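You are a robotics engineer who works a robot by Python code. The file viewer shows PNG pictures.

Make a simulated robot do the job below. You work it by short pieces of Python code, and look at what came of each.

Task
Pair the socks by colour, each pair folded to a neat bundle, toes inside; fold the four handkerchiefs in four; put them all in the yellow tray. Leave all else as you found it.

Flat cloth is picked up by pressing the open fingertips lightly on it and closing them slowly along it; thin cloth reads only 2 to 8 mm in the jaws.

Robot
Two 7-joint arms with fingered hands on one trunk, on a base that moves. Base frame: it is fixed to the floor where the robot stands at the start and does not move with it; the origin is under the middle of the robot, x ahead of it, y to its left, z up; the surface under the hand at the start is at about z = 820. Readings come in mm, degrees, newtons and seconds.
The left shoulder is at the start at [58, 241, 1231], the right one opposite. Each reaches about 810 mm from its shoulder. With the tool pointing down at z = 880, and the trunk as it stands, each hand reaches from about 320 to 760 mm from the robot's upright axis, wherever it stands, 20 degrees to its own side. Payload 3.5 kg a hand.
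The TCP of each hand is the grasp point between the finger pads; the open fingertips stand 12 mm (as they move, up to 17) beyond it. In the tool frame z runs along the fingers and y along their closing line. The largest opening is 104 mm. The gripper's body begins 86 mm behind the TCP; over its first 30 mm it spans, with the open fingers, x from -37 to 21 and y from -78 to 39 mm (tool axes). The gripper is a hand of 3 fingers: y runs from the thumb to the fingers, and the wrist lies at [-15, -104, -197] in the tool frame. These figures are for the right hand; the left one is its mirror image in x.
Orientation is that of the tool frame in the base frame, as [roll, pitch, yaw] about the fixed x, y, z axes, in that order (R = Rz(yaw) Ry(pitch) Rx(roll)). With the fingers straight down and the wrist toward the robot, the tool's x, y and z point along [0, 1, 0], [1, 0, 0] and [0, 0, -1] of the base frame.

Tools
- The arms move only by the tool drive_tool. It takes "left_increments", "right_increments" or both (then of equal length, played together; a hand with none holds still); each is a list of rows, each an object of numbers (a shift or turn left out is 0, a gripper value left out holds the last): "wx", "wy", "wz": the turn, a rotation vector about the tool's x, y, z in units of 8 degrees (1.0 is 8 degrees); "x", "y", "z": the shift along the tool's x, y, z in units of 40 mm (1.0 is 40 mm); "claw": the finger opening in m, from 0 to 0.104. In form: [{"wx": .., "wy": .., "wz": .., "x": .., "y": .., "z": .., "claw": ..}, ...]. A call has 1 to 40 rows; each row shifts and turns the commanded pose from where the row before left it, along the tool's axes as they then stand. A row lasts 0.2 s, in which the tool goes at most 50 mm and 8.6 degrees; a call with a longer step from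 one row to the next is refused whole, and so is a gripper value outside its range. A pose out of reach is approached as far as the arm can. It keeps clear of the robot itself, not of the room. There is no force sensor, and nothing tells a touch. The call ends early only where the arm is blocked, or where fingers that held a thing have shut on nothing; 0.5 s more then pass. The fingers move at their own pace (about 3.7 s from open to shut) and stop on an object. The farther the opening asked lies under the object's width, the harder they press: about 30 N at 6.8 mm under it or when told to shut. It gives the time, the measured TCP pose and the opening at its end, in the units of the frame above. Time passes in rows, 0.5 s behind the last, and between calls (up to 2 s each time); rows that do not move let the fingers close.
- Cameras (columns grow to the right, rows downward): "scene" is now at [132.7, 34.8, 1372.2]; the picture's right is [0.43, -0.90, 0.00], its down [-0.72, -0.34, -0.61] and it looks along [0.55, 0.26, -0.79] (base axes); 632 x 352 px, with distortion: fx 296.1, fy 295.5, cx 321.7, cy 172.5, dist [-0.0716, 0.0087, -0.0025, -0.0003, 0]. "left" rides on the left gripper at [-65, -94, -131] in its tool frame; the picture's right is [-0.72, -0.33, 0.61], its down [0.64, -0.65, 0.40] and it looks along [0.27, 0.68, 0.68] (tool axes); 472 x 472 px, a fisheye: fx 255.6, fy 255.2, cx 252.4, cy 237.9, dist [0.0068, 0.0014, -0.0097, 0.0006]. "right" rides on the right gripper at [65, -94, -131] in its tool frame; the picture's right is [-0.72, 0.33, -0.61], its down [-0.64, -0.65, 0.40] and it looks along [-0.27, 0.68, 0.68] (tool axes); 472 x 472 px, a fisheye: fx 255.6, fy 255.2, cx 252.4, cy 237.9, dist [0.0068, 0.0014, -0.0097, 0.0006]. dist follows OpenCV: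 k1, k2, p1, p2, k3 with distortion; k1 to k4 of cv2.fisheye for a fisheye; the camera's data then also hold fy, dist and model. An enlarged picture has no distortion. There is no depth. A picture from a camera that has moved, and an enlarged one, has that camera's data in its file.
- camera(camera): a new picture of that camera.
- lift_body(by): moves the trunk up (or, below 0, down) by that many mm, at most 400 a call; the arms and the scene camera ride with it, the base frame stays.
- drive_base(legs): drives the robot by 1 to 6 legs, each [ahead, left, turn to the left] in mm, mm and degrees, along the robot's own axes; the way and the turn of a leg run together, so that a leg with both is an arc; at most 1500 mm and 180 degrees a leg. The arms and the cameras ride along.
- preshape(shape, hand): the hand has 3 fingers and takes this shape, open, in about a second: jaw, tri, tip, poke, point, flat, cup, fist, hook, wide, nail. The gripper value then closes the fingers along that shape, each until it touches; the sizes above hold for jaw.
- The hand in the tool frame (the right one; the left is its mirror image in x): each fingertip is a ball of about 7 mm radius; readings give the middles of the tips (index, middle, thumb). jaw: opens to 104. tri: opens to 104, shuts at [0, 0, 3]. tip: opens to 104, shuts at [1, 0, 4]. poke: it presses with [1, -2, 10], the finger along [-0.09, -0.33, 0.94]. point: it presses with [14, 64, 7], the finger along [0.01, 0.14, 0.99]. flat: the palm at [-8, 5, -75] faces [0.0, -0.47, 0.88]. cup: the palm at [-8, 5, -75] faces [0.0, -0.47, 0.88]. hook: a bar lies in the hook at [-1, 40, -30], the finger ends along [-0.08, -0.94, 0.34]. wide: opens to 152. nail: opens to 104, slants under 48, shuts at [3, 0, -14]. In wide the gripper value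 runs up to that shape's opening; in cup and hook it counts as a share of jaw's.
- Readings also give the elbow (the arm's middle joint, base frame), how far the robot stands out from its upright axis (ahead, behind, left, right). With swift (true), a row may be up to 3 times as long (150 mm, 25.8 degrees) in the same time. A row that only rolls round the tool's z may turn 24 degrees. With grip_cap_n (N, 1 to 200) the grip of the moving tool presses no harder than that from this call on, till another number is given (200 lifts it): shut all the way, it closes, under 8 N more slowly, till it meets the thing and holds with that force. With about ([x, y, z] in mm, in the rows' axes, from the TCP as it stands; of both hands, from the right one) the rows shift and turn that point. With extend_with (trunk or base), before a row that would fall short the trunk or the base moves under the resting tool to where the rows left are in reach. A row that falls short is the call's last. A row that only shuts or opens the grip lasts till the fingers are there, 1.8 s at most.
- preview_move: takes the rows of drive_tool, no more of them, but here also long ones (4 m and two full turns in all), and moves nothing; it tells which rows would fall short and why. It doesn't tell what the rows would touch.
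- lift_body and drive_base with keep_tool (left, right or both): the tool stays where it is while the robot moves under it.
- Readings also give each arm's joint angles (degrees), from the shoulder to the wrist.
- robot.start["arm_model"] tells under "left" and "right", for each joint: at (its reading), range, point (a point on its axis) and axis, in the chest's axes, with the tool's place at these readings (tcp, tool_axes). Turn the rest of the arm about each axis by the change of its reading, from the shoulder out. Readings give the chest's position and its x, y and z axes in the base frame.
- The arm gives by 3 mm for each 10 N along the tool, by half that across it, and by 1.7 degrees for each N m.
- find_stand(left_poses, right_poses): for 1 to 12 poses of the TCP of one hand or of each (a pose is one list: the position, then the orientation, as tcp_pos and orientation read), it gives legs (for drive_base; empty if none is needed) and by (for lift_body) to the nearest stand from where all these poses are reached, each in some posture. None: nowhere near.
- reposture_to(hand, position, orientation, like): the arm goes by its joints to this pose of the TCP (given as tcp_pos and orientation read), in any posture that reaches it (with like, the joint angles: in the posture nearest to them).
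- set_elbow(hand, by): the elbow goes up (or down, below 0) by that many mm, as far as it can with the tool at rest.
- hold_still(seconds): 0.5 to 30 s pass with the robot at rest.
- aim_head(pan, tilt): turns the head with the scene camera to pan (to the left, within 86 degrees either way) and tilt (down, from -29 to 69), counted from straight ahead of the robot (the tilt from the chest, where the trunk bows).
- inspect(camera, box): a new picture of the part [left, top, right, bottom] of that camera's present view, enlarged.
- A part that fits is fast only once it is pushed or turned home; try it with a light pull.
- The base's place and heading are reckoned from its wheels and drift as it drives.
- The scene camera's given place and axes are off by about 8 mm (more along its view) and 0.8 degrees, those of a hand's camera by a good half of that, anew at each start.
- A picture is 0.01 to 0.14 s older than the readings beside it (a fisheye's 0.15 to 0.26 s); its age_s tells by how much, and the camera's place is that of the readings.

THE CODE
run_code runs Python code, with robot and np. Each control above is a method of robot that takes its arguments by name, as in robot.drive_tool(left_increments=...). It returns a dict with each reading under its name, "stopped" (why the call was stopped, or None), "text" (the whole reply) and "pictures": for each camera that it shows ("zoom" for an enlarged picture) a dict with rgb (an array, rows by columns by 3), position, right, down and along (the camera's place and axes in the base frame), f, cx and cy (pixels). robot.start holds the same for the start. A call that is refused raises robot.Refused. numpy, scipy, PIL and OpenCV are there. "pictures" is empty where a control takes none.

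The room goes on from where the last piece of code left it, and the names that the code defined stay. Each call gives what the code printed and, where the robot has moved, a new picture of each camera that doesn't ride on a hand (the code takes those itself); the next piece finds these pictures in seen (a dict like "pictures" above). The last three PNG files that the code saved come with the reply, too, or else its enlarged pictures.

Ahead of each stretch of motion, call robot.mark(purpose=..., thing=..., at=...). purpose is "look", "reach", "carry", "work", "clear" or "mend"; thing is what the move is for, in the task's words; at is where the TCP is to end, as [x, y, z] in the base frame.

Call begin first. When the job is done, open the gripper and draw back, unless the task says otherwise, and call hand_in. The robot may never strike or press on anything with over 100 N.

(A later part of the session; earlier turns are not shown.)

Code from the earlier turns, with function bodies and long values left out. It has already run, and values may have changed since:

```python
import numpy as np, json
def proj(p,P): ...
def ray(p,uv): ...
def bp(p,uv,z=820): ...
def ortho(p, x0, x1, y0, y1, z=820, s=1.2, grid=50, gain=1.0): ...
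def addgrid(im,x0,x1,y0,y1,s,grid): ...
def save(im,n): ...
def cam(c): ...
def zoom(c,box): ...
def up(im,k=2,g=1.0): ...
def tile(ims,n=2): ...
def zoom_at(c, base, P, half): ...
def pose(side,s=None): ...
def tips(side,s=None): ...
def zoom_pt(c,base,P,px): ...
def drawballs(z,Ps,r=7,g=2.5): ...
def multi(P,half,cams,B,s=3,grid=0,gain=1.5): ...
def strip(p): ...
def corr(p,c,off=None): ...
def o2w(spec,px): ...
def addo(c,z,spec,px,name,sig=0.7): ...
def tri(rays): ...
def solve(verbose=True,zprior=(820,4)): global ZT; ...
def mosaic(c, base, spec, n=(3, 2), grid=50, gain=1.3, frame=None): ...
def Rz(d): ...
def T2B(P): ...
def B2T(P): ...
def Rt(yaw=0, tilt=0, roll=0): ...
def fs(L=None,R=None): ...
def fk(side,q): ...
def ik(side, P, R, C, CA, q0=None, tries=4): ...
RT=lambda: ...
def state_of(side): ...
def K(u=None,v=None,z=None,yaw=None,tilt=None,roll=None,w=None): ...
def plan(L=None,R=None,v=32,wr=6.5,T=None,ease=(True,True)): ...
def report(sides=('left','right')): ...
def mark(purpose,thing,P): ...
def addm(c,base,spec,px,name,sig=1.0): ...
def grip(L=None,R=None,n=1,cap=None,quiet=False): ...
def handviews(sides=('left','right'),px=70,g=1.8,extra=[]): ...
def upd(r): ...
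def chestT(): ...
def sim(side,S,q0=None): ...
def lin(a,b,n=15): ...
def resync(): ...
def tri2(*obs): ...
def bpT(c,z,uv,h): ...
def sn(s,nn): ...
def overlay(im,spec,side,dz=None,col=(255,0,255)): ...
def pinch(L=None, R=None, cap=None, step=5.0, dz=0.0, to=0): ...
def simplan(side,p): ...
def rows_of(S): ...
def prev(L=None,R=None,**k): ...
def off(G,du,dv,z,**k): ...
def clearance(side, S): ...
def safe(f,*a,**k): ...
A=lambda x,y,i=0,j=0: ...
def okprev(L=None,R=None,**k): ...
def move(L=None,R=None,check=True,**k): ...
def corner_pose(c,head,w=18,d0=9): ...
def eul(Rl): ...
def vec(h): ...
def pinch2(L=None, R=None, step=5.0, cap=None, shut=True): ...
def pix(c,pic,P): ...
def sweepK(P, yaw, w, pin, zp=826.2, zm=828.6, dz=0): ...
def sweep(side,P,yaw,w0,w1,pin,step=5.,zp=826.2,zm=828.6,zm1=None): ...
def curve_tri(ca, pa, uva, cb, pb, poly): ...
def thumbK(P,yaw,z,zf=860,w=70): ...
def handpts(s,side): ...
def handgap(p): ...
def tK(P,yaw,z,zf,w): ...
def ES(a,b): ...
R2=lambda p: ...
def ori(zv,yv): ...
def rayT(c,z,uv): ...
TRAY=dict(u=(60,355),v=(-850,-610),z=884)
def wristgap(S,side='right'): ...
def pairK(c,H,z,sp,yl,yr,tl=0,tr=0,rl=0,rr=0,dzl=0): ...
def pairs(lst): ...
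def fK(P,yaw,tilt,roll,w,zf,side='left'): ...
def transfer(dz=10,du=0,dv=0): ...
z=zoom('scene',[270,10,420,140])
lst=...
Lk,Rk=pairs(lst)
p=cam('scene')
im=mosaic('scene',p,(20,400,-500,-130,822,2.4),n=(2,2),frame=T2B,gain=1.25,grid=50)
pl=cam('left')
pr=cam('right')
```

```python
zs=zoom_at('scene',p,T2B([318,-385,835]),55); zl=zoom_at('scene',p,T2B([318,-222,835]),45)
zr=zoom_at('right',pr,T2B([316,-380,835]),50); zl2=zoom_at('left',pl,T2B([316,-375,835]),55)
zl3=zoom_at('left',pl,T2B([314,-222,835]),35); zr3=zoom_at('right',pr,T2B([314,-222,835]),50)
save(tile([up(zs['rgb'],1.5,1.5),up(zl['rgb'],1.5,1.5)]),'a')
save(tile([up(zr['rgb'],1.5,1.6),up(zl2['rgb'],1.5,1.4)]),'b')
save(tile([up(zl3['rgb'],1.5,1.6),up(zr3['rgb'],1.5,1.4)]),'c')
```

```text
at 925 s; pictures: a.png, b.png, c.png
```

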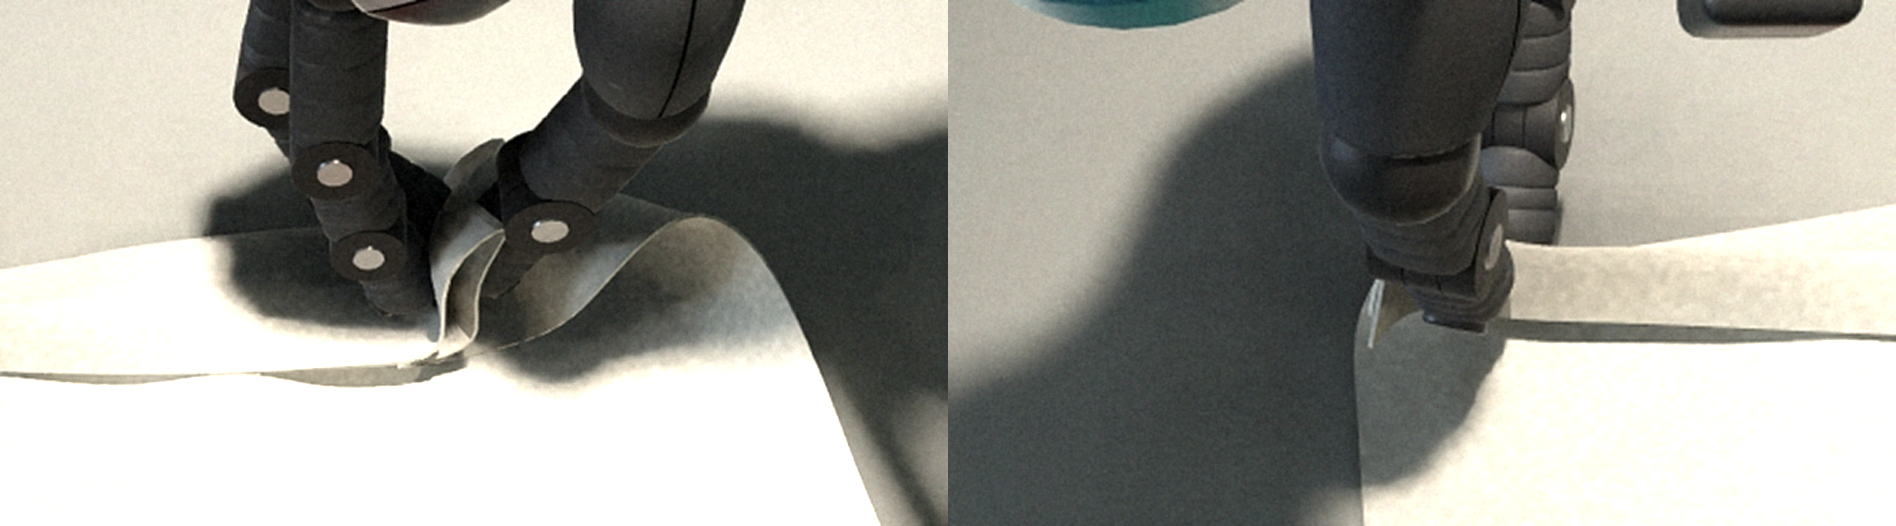

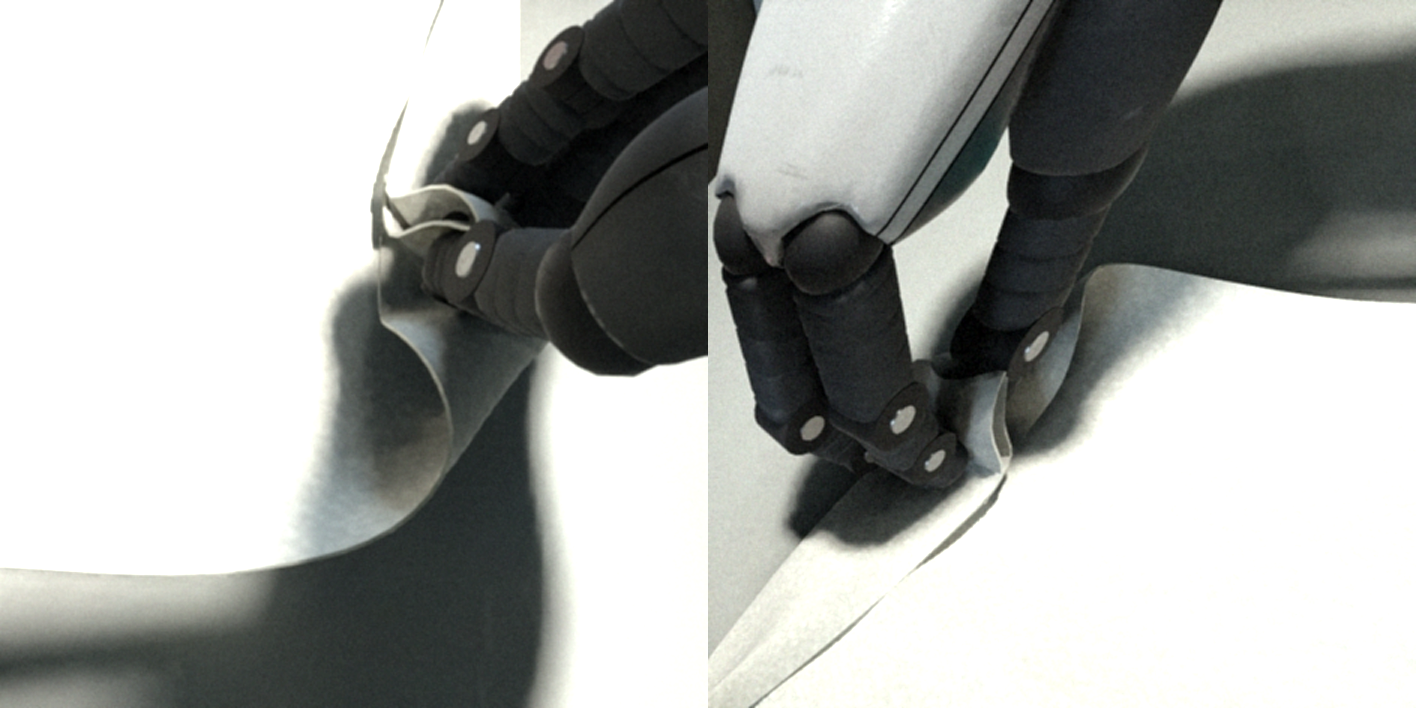

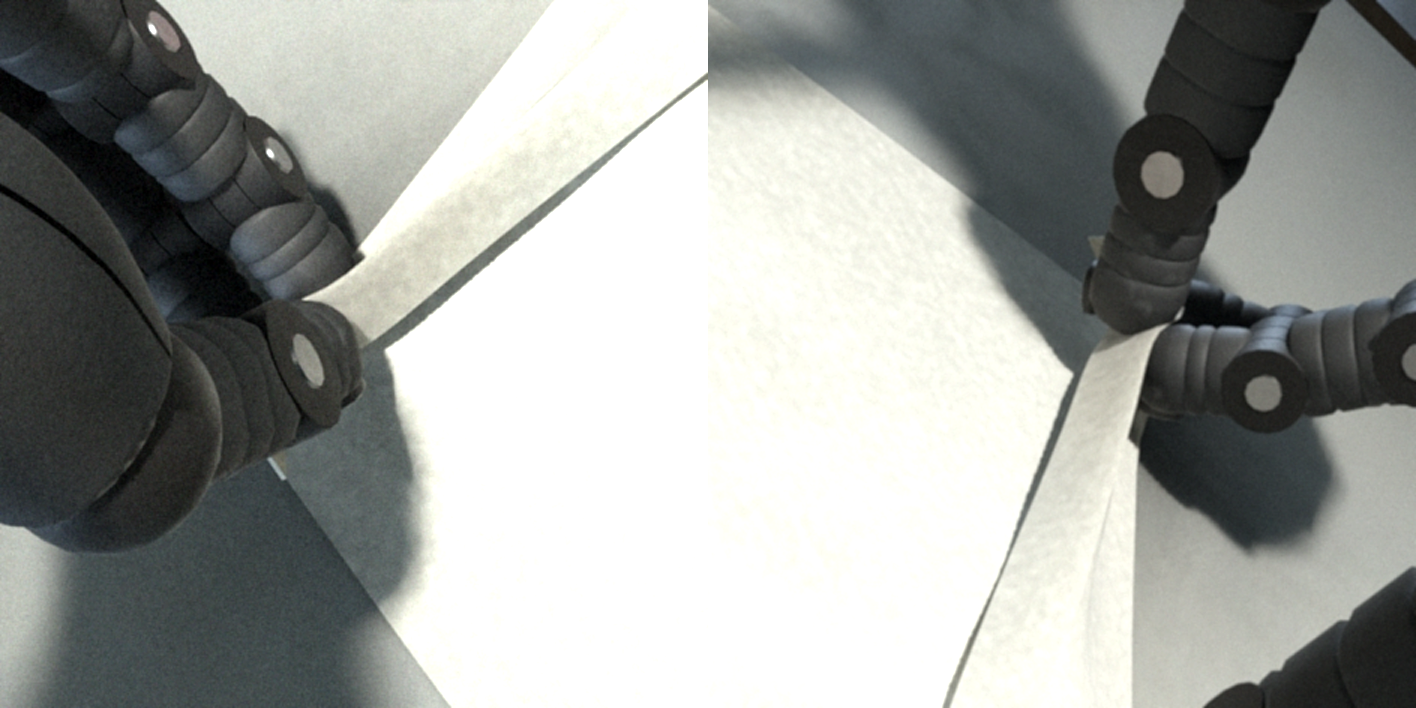

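```python
LA=[K(338,-219,841,-12,6,-5)]; RA=[K(344,-367,846,76,0,-5)]
prev(L=LA,R=RA,v=22)
t1=tK((329,-217),-6,835,852,44); t2=tK((372,-212),-6,836,856,44); t3=tK((392,-208),-6,862,884,44)
print(np.round(t1,1),np.round(t2,1),np.round(t3,1))
LB=LA+[t1,t2,t3]; RB=RA+[K(356,-367,846,76,0,-8),K(374,-366,840,76,0,-12),K(374,-366,840,76,0,-12)]
prev(L=LB,R=RB,v=22); print(handgap(plan(L=LB,R=RB,v=22)))
```

```text
4 rows ['every row is in reach']
right max err 0.2 elbow v min -553.0 end [  53. -535. 1110.] q [ 70.  21. -70.  43.  99. -57. -71.]
[ 357.  -219.9  847.1   -6.    17.9    0.    44. ] [ 399.3 -214.9  849.5   -6.    21.     0.    44. ] [ 418.8 -210.8  876.5   -6.    23.     0.    44. ]
9 rows ['every row is in reach']
right max err 0.5 elbow v min -553.0 end [  59. -515. 1110.] q [ 70.  17. -69.  36.  98. -52. -78.]
[58. 58. 58. 59. 57. 56. 59. 64. 66. 65.]
at 925 s; pictures: scene
```

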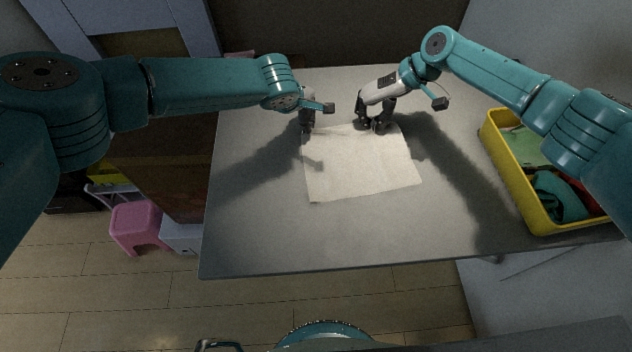

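```python
mark('work','white handkerchief',[338,-219,841])
move(L=[K(338,-219,840,-12,10,-5)],R=RA,v=22)
pinch2(L=(-1,34),step=5.5)
p=cam('scene'); im=mosaic('scene',p,(110,430,-500,-130,822,2.4),n=(2,2),frame=T2B,gain=1.15,grid=50); save(im,'a')
pl=cam('left'); pr=cam('right')
zl3=zoom_at('left',pl,T2B([340,-222,835]),55); zr3=zoom_at('right',pr,T2B([340,-240,835]),70)
save(tile([up(zl3['rgb'],1.5,1.1),up(zr3['rgb'],1.5,1.1)]),'c'); print(tips('left'))
```

```text
t 926.1 rows 4
left cmd [ 338. -219.  840.  -12.   10.   -5.    0.] meas [ 337.8 -218.3  839.5  -12.    10.    -4.9    9.4] tipz [837.9 838.  838.4] elbow [  80.   48. 1149.]
right cmd [ 344. -367.  846.   76.    0.   -5.    0.] meas [ 343.6 -366.2  847.    76.1   -0.    -4.8    0.8] tipz [842.1 843.9 844.6] elbow [  53. -535. 1110.]
t 928.0
left cmd [ 354.6 -222.5  840.   -12.    10.    -5.    34. ] meas [ 354.9 -222.2  839.7  -11.9    9.9   -4.9   32.2] tipz [840.6 839.4 832.3] elbow [  80.   33. 1147.]
[[715.42 383.47 840.61]
 [715.1  401.54 839.41]
 [667.99 387.04 832.34]]
at 928 s; pictures: scene, a.png, c.png
```

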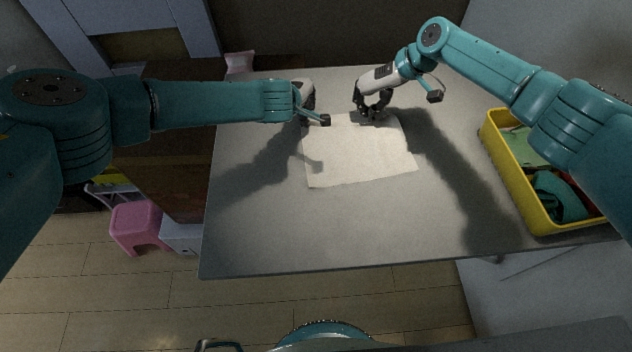

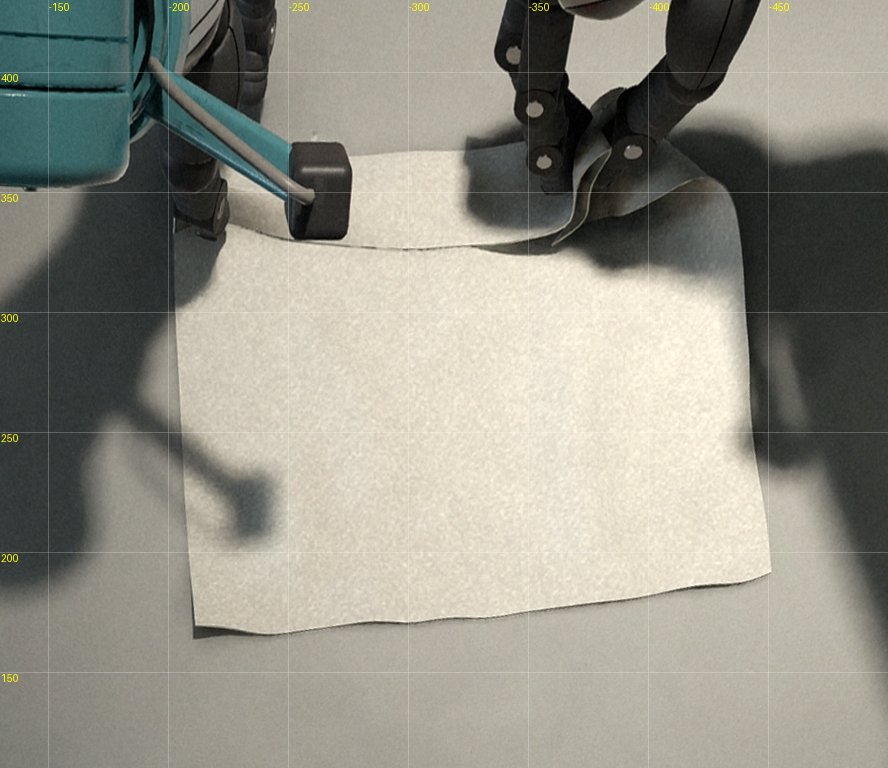

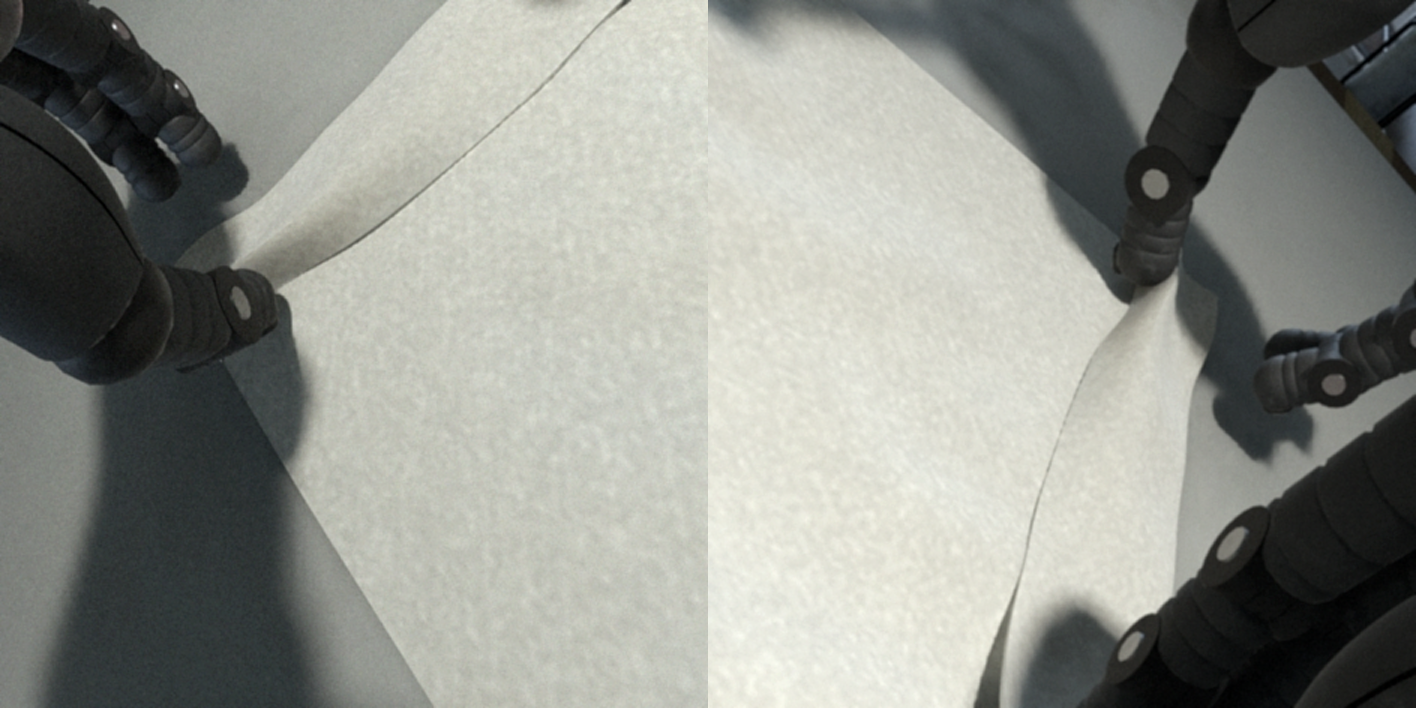

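```python
mark('clear','white handkerchief',[340,-390,870])
move(R=[K(344,-367,835,82,0,-8)],v=20)
pinch2(R=(-1,4),step=5) if False else None
pinch2(R=(1,48),step=5.5)
print(B2T(tips('right')).round(1))
p=cam('scene'); im=mosaic('scene',p,(110,430,-500,-130,822,2.4),n=(2,2),frame=T2B,gain=1.15,grid=50); save(im,'a')
```

```text
t 929.1 rows 3
right cmd [ 344. -367.  835.   82.    0.   -8.    0.] meas [ 343.7 -366.8  835.8   81.9   -0.2   -7.8    0.8] tipz [830.6 833.6 833.5] elbow [  53. -527. 1105.]
t 931.2
right cmd [ 340.7 -390.8  835.    82.     0.    -8.    48. ] meas [ 340.6 -390.6  835.7   81.8   -0.2   -7.7   45.8] tipz [830.  833.2 832.9] elbow [  48. -543. 1104.]
[[ 339.  -358.9  830. ]
 [ 356.6 -361.6  833.2]
 [ 338.  -423.2  832.9]]
at 931 s; pictures: scene, a.png
```

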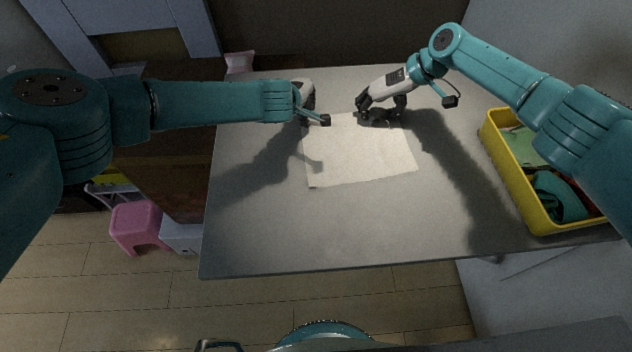

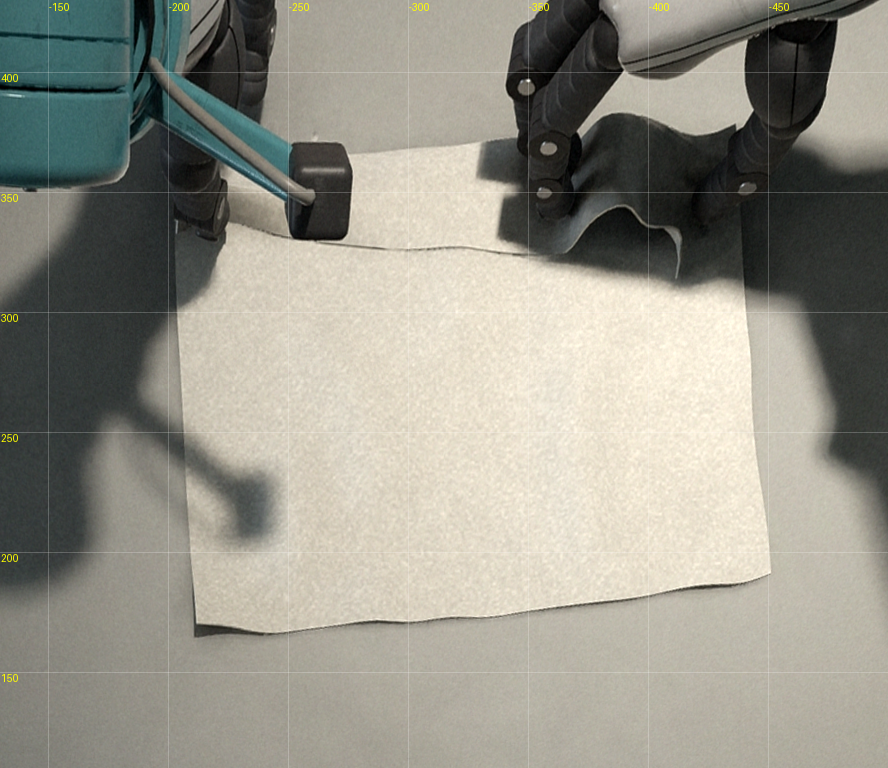

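```python
def wristpos(k,side):
    m=1 if side=='right' else -1
    return np.array(k[:3])+Rt(*k[3:6])@np.array([-15*m,-104,-197])
SH={'left':np.array([-209,26,1231]),'right':np.array([-209,-456,1231])}
def gapK(a,b):
    A,ra=handpts(np.array(a,float),'left');B,rb=handpts(np.array(b,float),'right')
    return (np.linalg.norm(A[:,None]-B[None],axis=2)-ra[:,None]-rb[None]).min()
res=[]
for yr in (20,35,50):
  for zf in (842,850):
    r0=tK((347,-335),yr,827.6,zf,36); r1=tK((425,-327),yr,827.6,zf,36)
    for pu in (230,260,290):
      for yl in (-60,-80,-100):
        for tl in (0,15,25):
          for pv in (-310,-330):
            l=fK((pu,pv),yl,tl,0,0,825.8) if tl>0 else fK((pu,pv),yl,-3,0,50,825.8)
            res.append((round(gapK(l,r0)),round(np.linalg.norm(wristpos(l,'left')-SH['left'])),round(np.linalg.norm(wristpos(r1,'right')-SH['right'])),yr,zf,pu,pv,yl,tl))
res=[r for r in res if r[1]<562 and r[2]<590]
for r in sorted(res,reverse=True)[:40]: print(r)
```

```text
(13, 545, 575, 35, 850, 260, -310, -80, 25)
(12, 501, 575, 35, 850, 260, -310, -60, 25)
(10, 545, 584, 35, 842, 260, -310, -80, 25)
(8, 543, 575, 35, 850, 260, -310, -80, 0)
(8, 525, 575, 35, 850, 290, -310, -60, 25)
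(7, 512, 575, 35, 850, 260, -310, -60, 0)
(6, 543, 575, 35, 850, 260, -310, -80, 15)
(6, 525, 584, 35, 842, 290, -310, -60, 25)
(5, 504, 575, 35, 850, 260, -310, -60, 15)
(4, 501, 584, 35, 842, 260, -310, -60, 25)
(0, 551, 575, 35, 850, 260, -330, -80, 25)
(0, 536, 575, 35, 850, 290, -310, -60, 0)
(-1, 543, 584, 35, 842, 260, -310, -80, 15)
(-1, 508, 575, 35, 850, 260, -330, -60, 25)
(-1, 478, 584, 35, 842, 230, -310, -60, 25)
(-2, 528, 575, 35, 850, 290, -310, -60, 15)
(-2, 521, 584, 35, 842, 230, -310, -80, 25)
(-3, 525, 569, 20, 842, 290, -310, -60, 25)
(-3, 525, 557, 20, 850, 290, -310, -60, 25)
(-3, 478, 575, 35, 850, 230, -310, -60, 25)
(-4, 545, 557, 20, 850, 260, -310, -80, 25)
(-4, 536, 584, 35, 842, 290, -310, -60, 0)
(-5, 556, 575, 35, 850, 230, -310, -100, 0)
(-5, 551, 584, 35, 842, 260, -330, -80, 25)
(-5, 550, 575, 35, 850, 260, -330, -80, 15)
(-5, 543, 584, 35, 842, 260, -310, -80, 0)
(-5, 521, 575, 35, 850, 230, -310, -80, 25)
(-5, 504, 584, 35, 842, 260, -310, -60, 15)
(-5, 481, 575, 35, 850, 230, -310, -60, 15)
(-6, 531, 575, 35, 850, 290, -330, -60, 25)
(-6, 528, 584, 35, 842, 290, -310, -60, 15)
(-6, 517, 575, 35, 850, 230, -310, -80, 0)
(-7, 531, 584, 35, 842, 290, -330, -60, 25)
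(-7, 512, 584, 35, 842, 260, -310, -60, 0)
(-7, 512, 575, 35, 850, 260, -330, -60, 15)
(-8, 488, 575, 35, 850, 230, -310, -60, 0)
(-9, 543, 557, 20, 850, 260, -310, -80, 15)
(-10, 551, 575, 35, 850, 260, -330, -80, 0)
(-10, 543, 557, 20, 850, 260, -310, -80, 0)
(-10, 521, 575, 35, 850, 260, -330, -60, 0)
at 931 s; pictures: none, as the robot has not moved
```

```python
def tipsK(k,side):
    m=1 if side=='right' else -1; w=k[6]
    T=np.array([[6*m,w/2+7,4],[-11*m,w/2+7,4.4],[0,-(w/2+8.5),2.8]])
    return (np.array(k[:3])+T@Rt(*k[3:6]).T).round(1)
rP=fK((351,-353),82,-16,-9,48,830.6,side='right'); print(np.round(rP,1)); print(tipsK(rP,'right'))
lP=K(240,-312,828.6,-70,0.8,0,62); print(tipsK(lP,'left'))
L1=[K(346,-222,868,-14,12,-5,62),K(280,-272,872,-46,5,-2,62),K(240,-312,850,-70,0.8,0,62),K(240,-312,828.6,-70,0.8,0,62)]
rU=list(rP); rU[2]+=5
R1=[K(341,-390,841,82,-3,-8,48),rU,rU,rP]
prev(L=L1,R=R1,v=28); pp=plan(L=L1,R=R1,v=28); print(handgap(pp))
```

```text
[ 343.9 -381.   842.8   82.   -16.    -9.    48. ]
[[ 342.6 -352.1  829.5]
 [ 359.4 -353.9  831.7]
 [ 339.9 -412.8  849.1]]
[[ 247.4 -349.8  825.1]
 [ 263.4 -344.   824.7]
 [ 226.5 -274.9  825.2]]
12 rows ['every row is in reach']
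right max err 0.4 elbow v min -543.0 end [  65. -516. 1126.] q [ 74.  17. -78.  43.  87. -61. -66.]
[84. 86. 83. 69. 48. 21. -1. -9. -4. 13. 26. 26. 26.]
at 931 s; pictures: scene
```

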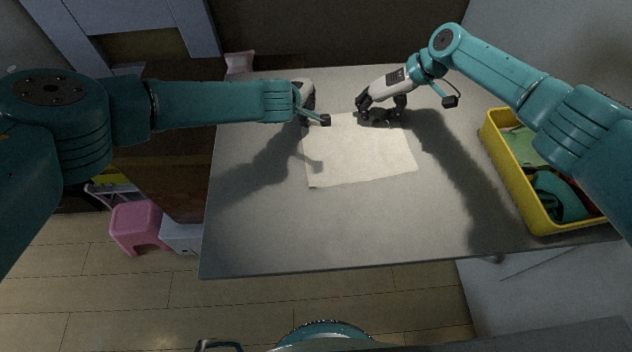

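```python
L1=[K(346,-222,866,-14,12,-5,62),K(268,-238,870,-44,5,-2,62),K(232,-300,850,-68,0.8,0,62),K(232,-312,828.6,-70,0.8,0,62)]
pp=plan(L=L1,R=R1,v=28); g=handgap(pp); print(g)
if g.min()>18:
    mark('reach','white handkerchief',[232,-312,829])
    move(L=L1,R=R1,v=28)
    p=cam('scene'); im=mosaic('scene',p,(60,430,-500,-130,822,2.4),n=(2,2),frame=T2B,gain=1.15,grid=50); save(im,'a')
    pr=cam('right'); pl=cam('left'); save(tile([up(pl['rgb'],1.5,1.1),up(pr['rgb'],1.5,1.1)]),'b')
```

```text
[84. 86. 82. 71. 57. 40. 29. 25. 21. 26. 34. 34. 34.]
t 934.1 rows 12
left cmd [ 232.  -312.   828.6  -70.     0.8    0.    62. ] meas [ 232.7 -312.2  831.9  -69.8    0.6   -0.1   62.4] tipz [828.6 828.7 828.1] elbow [  84.    1. 1164.]
right cmd [ 343.9 -381.   842.8   82.   -16.    -9.    48. ] meas [ 343.  -380.8  843.4   82.   -16.    -8.9   46.2] tipz [829.3 832.8 849.6] elbow [  66. -516. 1129.]
at 934 s; pictures: scene, a.png, b.png
```

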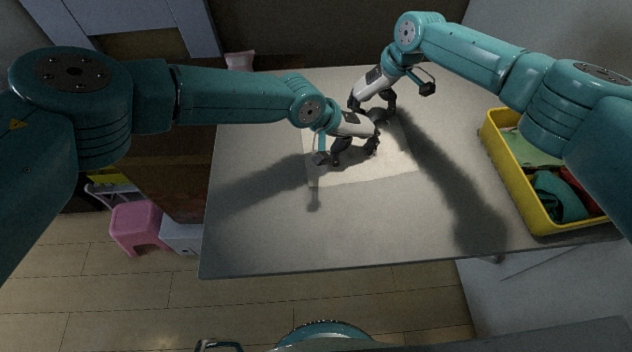

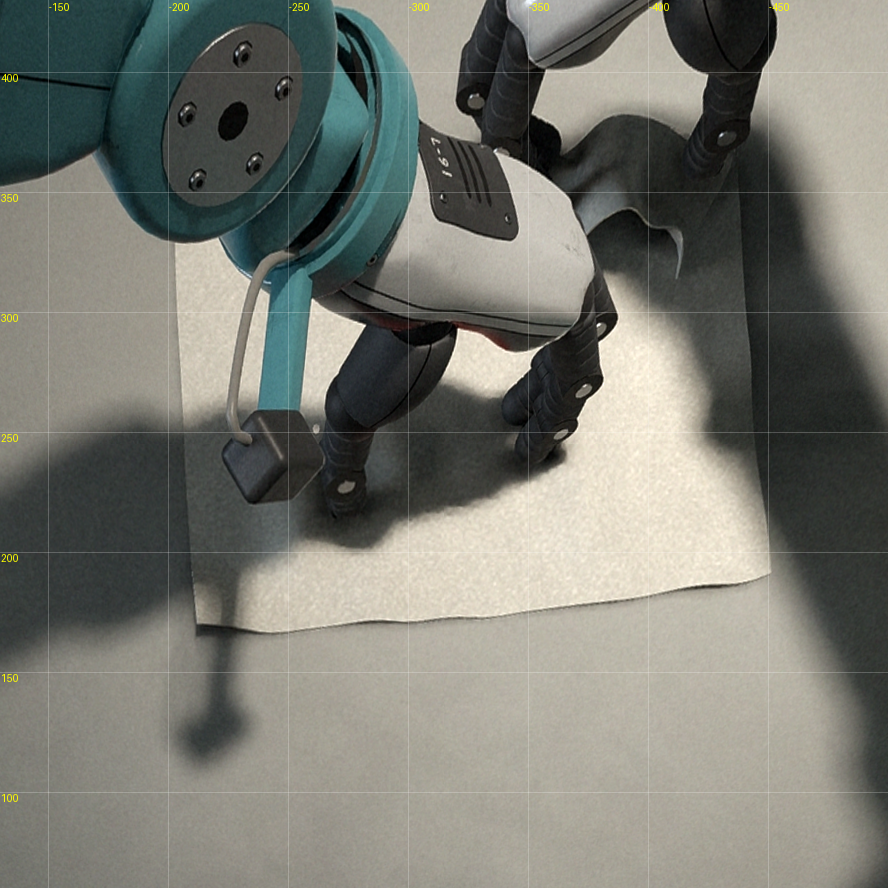

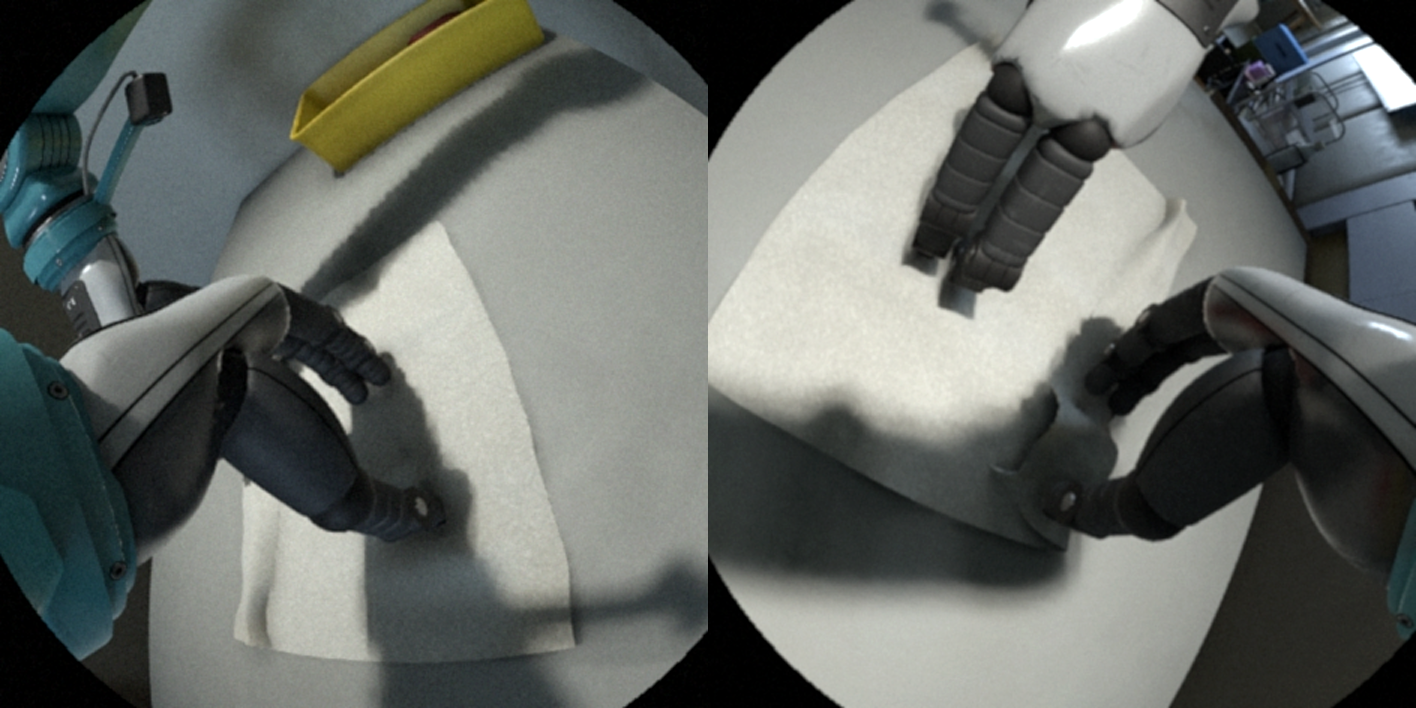

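```python
mark('work','white handkerchief',[140,-320,829])
r1=list(rP); r1[2]-=1.3; r2=list(r1); r2[0]+=4; r2[2]-=0.4
move(L=[K(225,-312.6,828.6,-70,0.8,0),K(140,-320,828.6,-70,0.8,0)],R=[r1,r2],v=[6,16])
p=cam('scene'); im=mosaic('scene',p,(40,430,-500,-130,822,2.3),n=(2,2),frame=T2B,gain=1.15,grid=50); save(im,'a')
pr=cam('right'); pl=cam('left'); save(tile([up(pl['rgb'],1.5,1.1),up(pr['rgb'],1.5,1.1)]),'b')
```

```text
t 936.4 rows 8
left cmd [ 140.  -320.   828.6  -70.     0.8    0.    62. ] meas [ 142.1 -321.   832.4  -70.1    0.5    0.2   64.2] tipz [829.  829.2 828.9] elbow [  81.   33. 1150.]
right cmd [ 347.9 -381.   841.1   82.   -16.    -9.    48. ] meas [ 346.7 -380.5  841.9   82.1  -15.9   -8.8   48. ] tipz [827.9 831.3 848.1] elbow [  68. -509. 1129.]
at 938 s; pictures: scene, a.png, b.png
```

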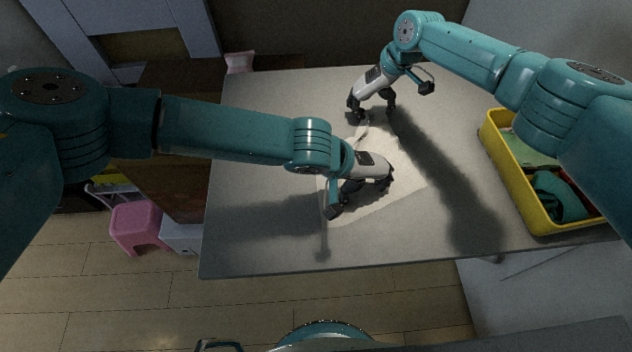

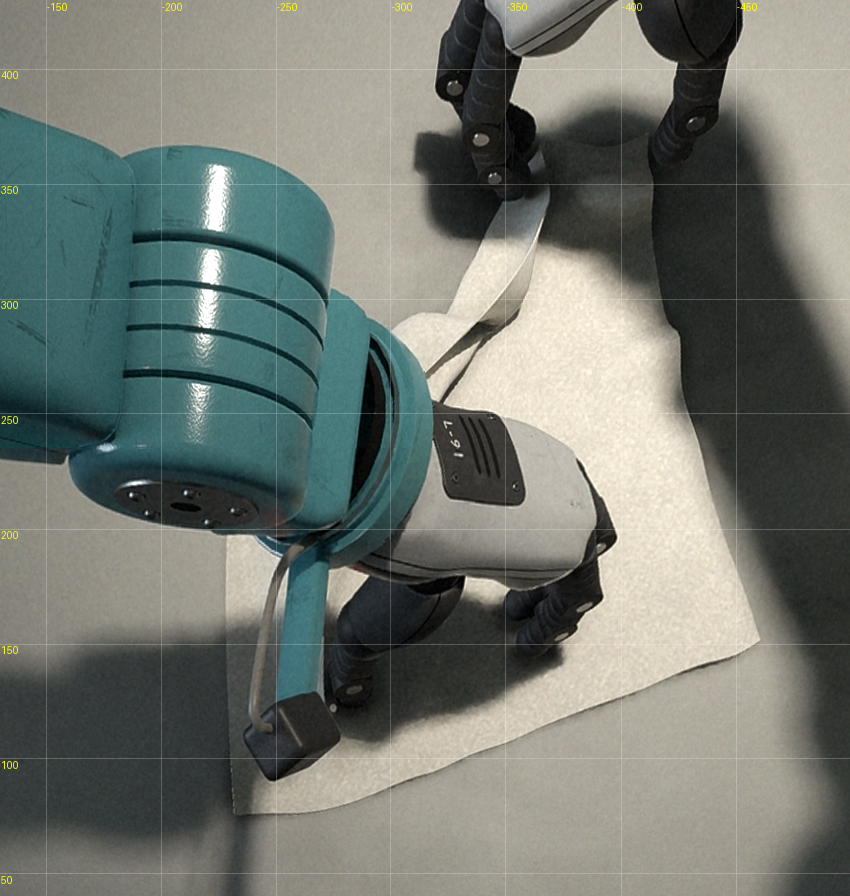

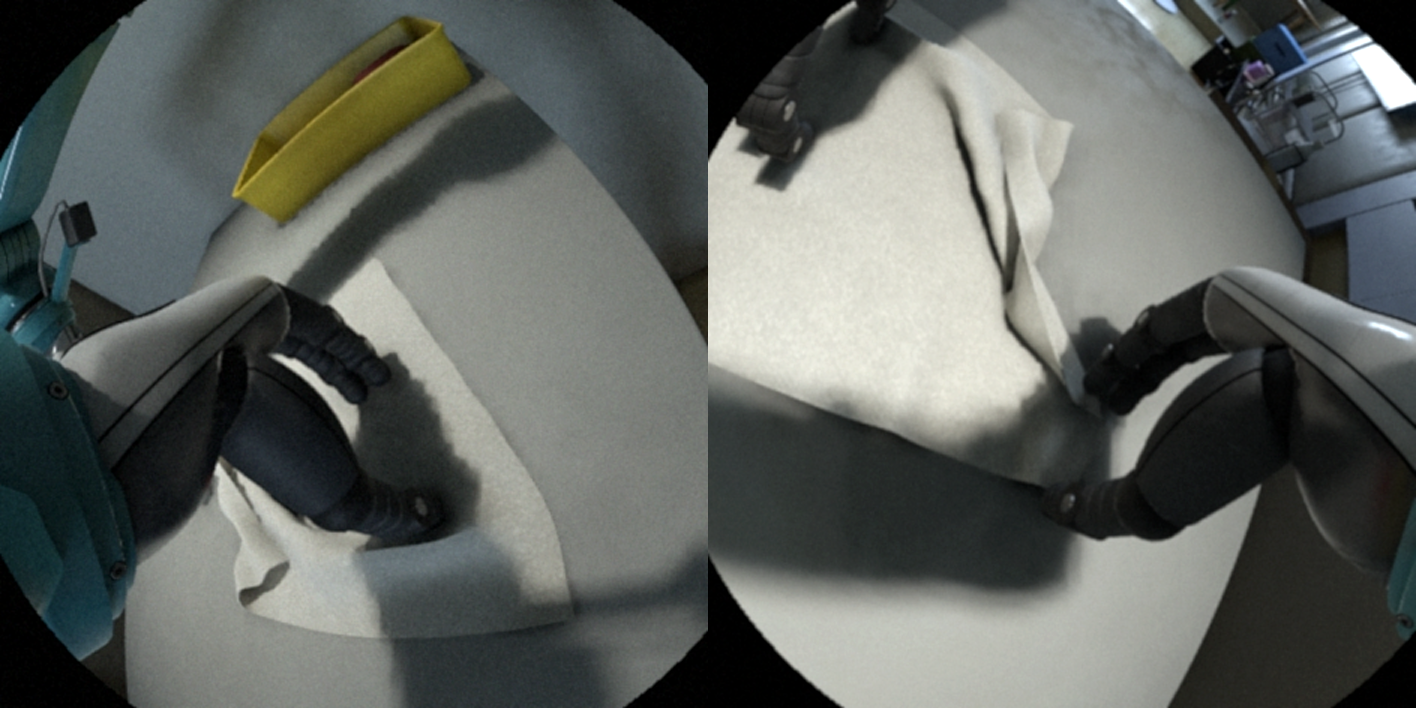

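```python
mark('clear','white handkerchief',[150,-215,900])
try:
    move(L=[K(143,-320,852,-70,0.8,0),K(150,-200,905,-70,0,0)],R=[K(346,-381,865,82,-14,-9),K(310,-410,895,82,-8,-4)],v=28)
except RuntimeError as e:
    print(e); resync()
p=cam('scene'); im=mosaic('scene',p,(40,430,-500,-130,822,2.3),n=(2,2),frame=T2B,gain=1.15,grid=50); save(im,'a')
pr=cam('right'); pl=cam('left'); save(tile([up(pl['rgb'],1.5,1.1),up(pr['rgb'],1.5,1.1)]),'b')
```

```text
t 940.1 rows 7
left cmd [ 150. -200.  905.  -70.    0.    0.   62.] meas [ 149.8 -199.6  904.8  -69.8   -0.     0.2   61.6] tipz [901.1 901.2 901.6] elbow [  66.  151. 1219.]
right cmd [ 310. -410.  895.   82.   -8.   -4.   48.] meas [ 309.7 -410.2  895.3   82.2   -7.9   -3.8   48.2] tipz [886.7 887.9 896.7] elbow [  43. -589. 1139.]
at 940 s; pictures: scene, a.png, b.png
```

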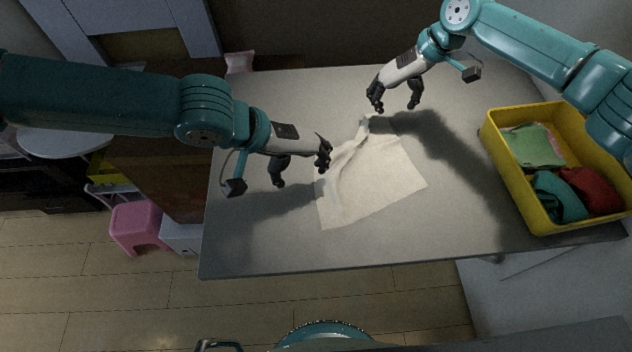

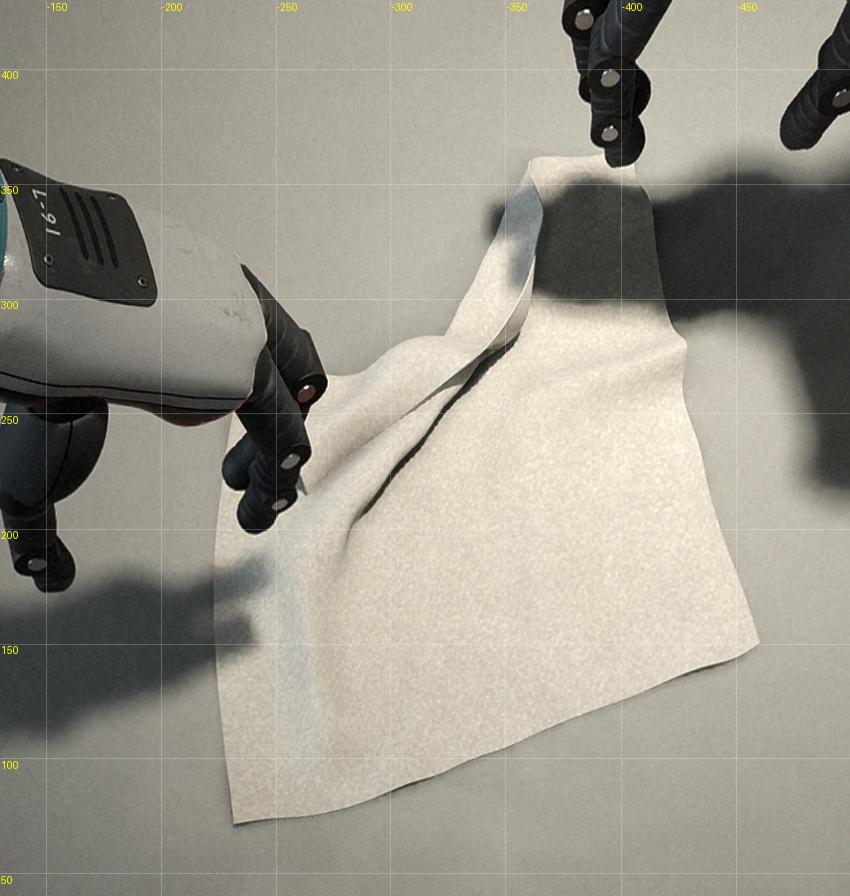

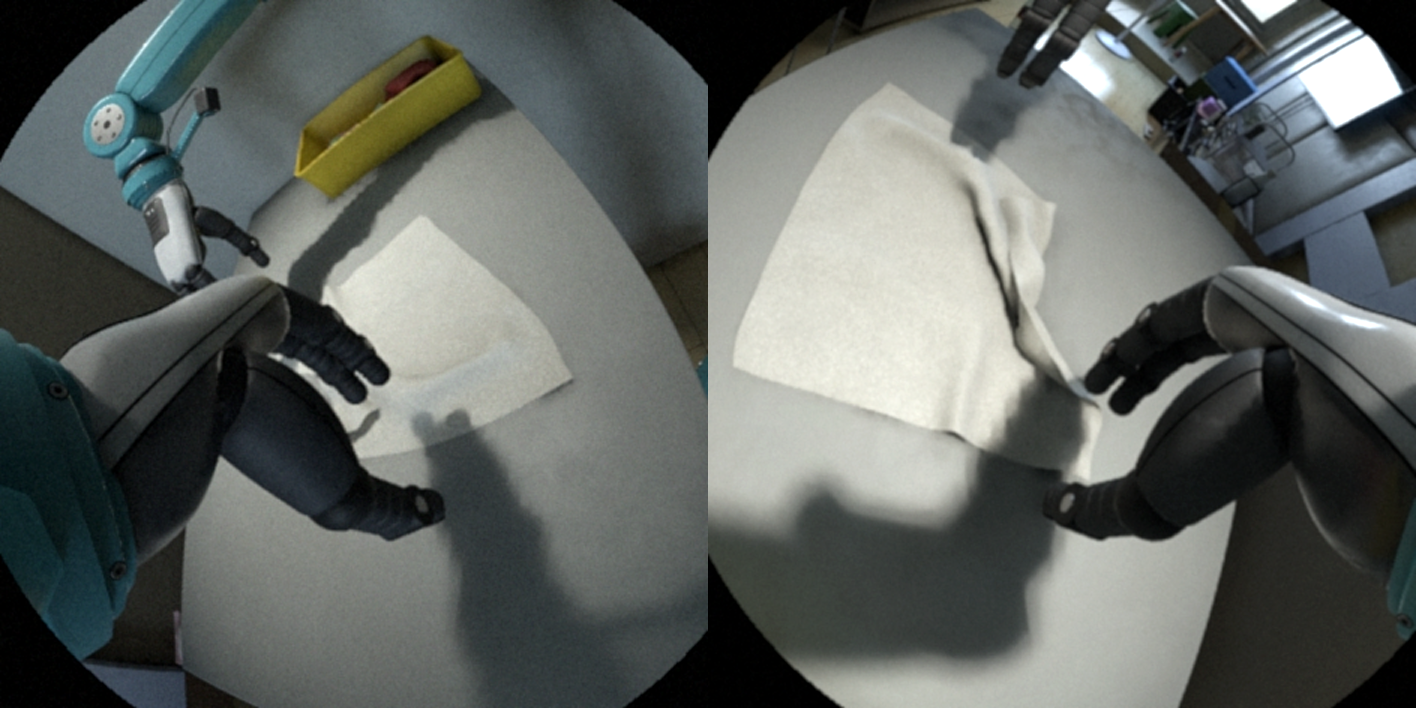

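```python
zs=zoom_at('scene',p,T2B([255,-280,828]),75); zr=zoom_at('right',pr,T2B([255,-280,828]),75); zl=zoom_at('left',pl,T2B([235,-260,828]),55)
save(up(zs['rgb'],1.8,1.1),'a'); save(tile([up(zr['rgb'],1.6,1.0),up(zl['rgb'],1.6,1.2)]),'b')
im=mosaic('right',pr,(40,430,-500,-130,824,2.3),n=(2,2),frame=T2B,gain=1.0,grid=50); save(im,'c')
```

```text
at 940 s; pictures: a.png, b.png, c.png
```

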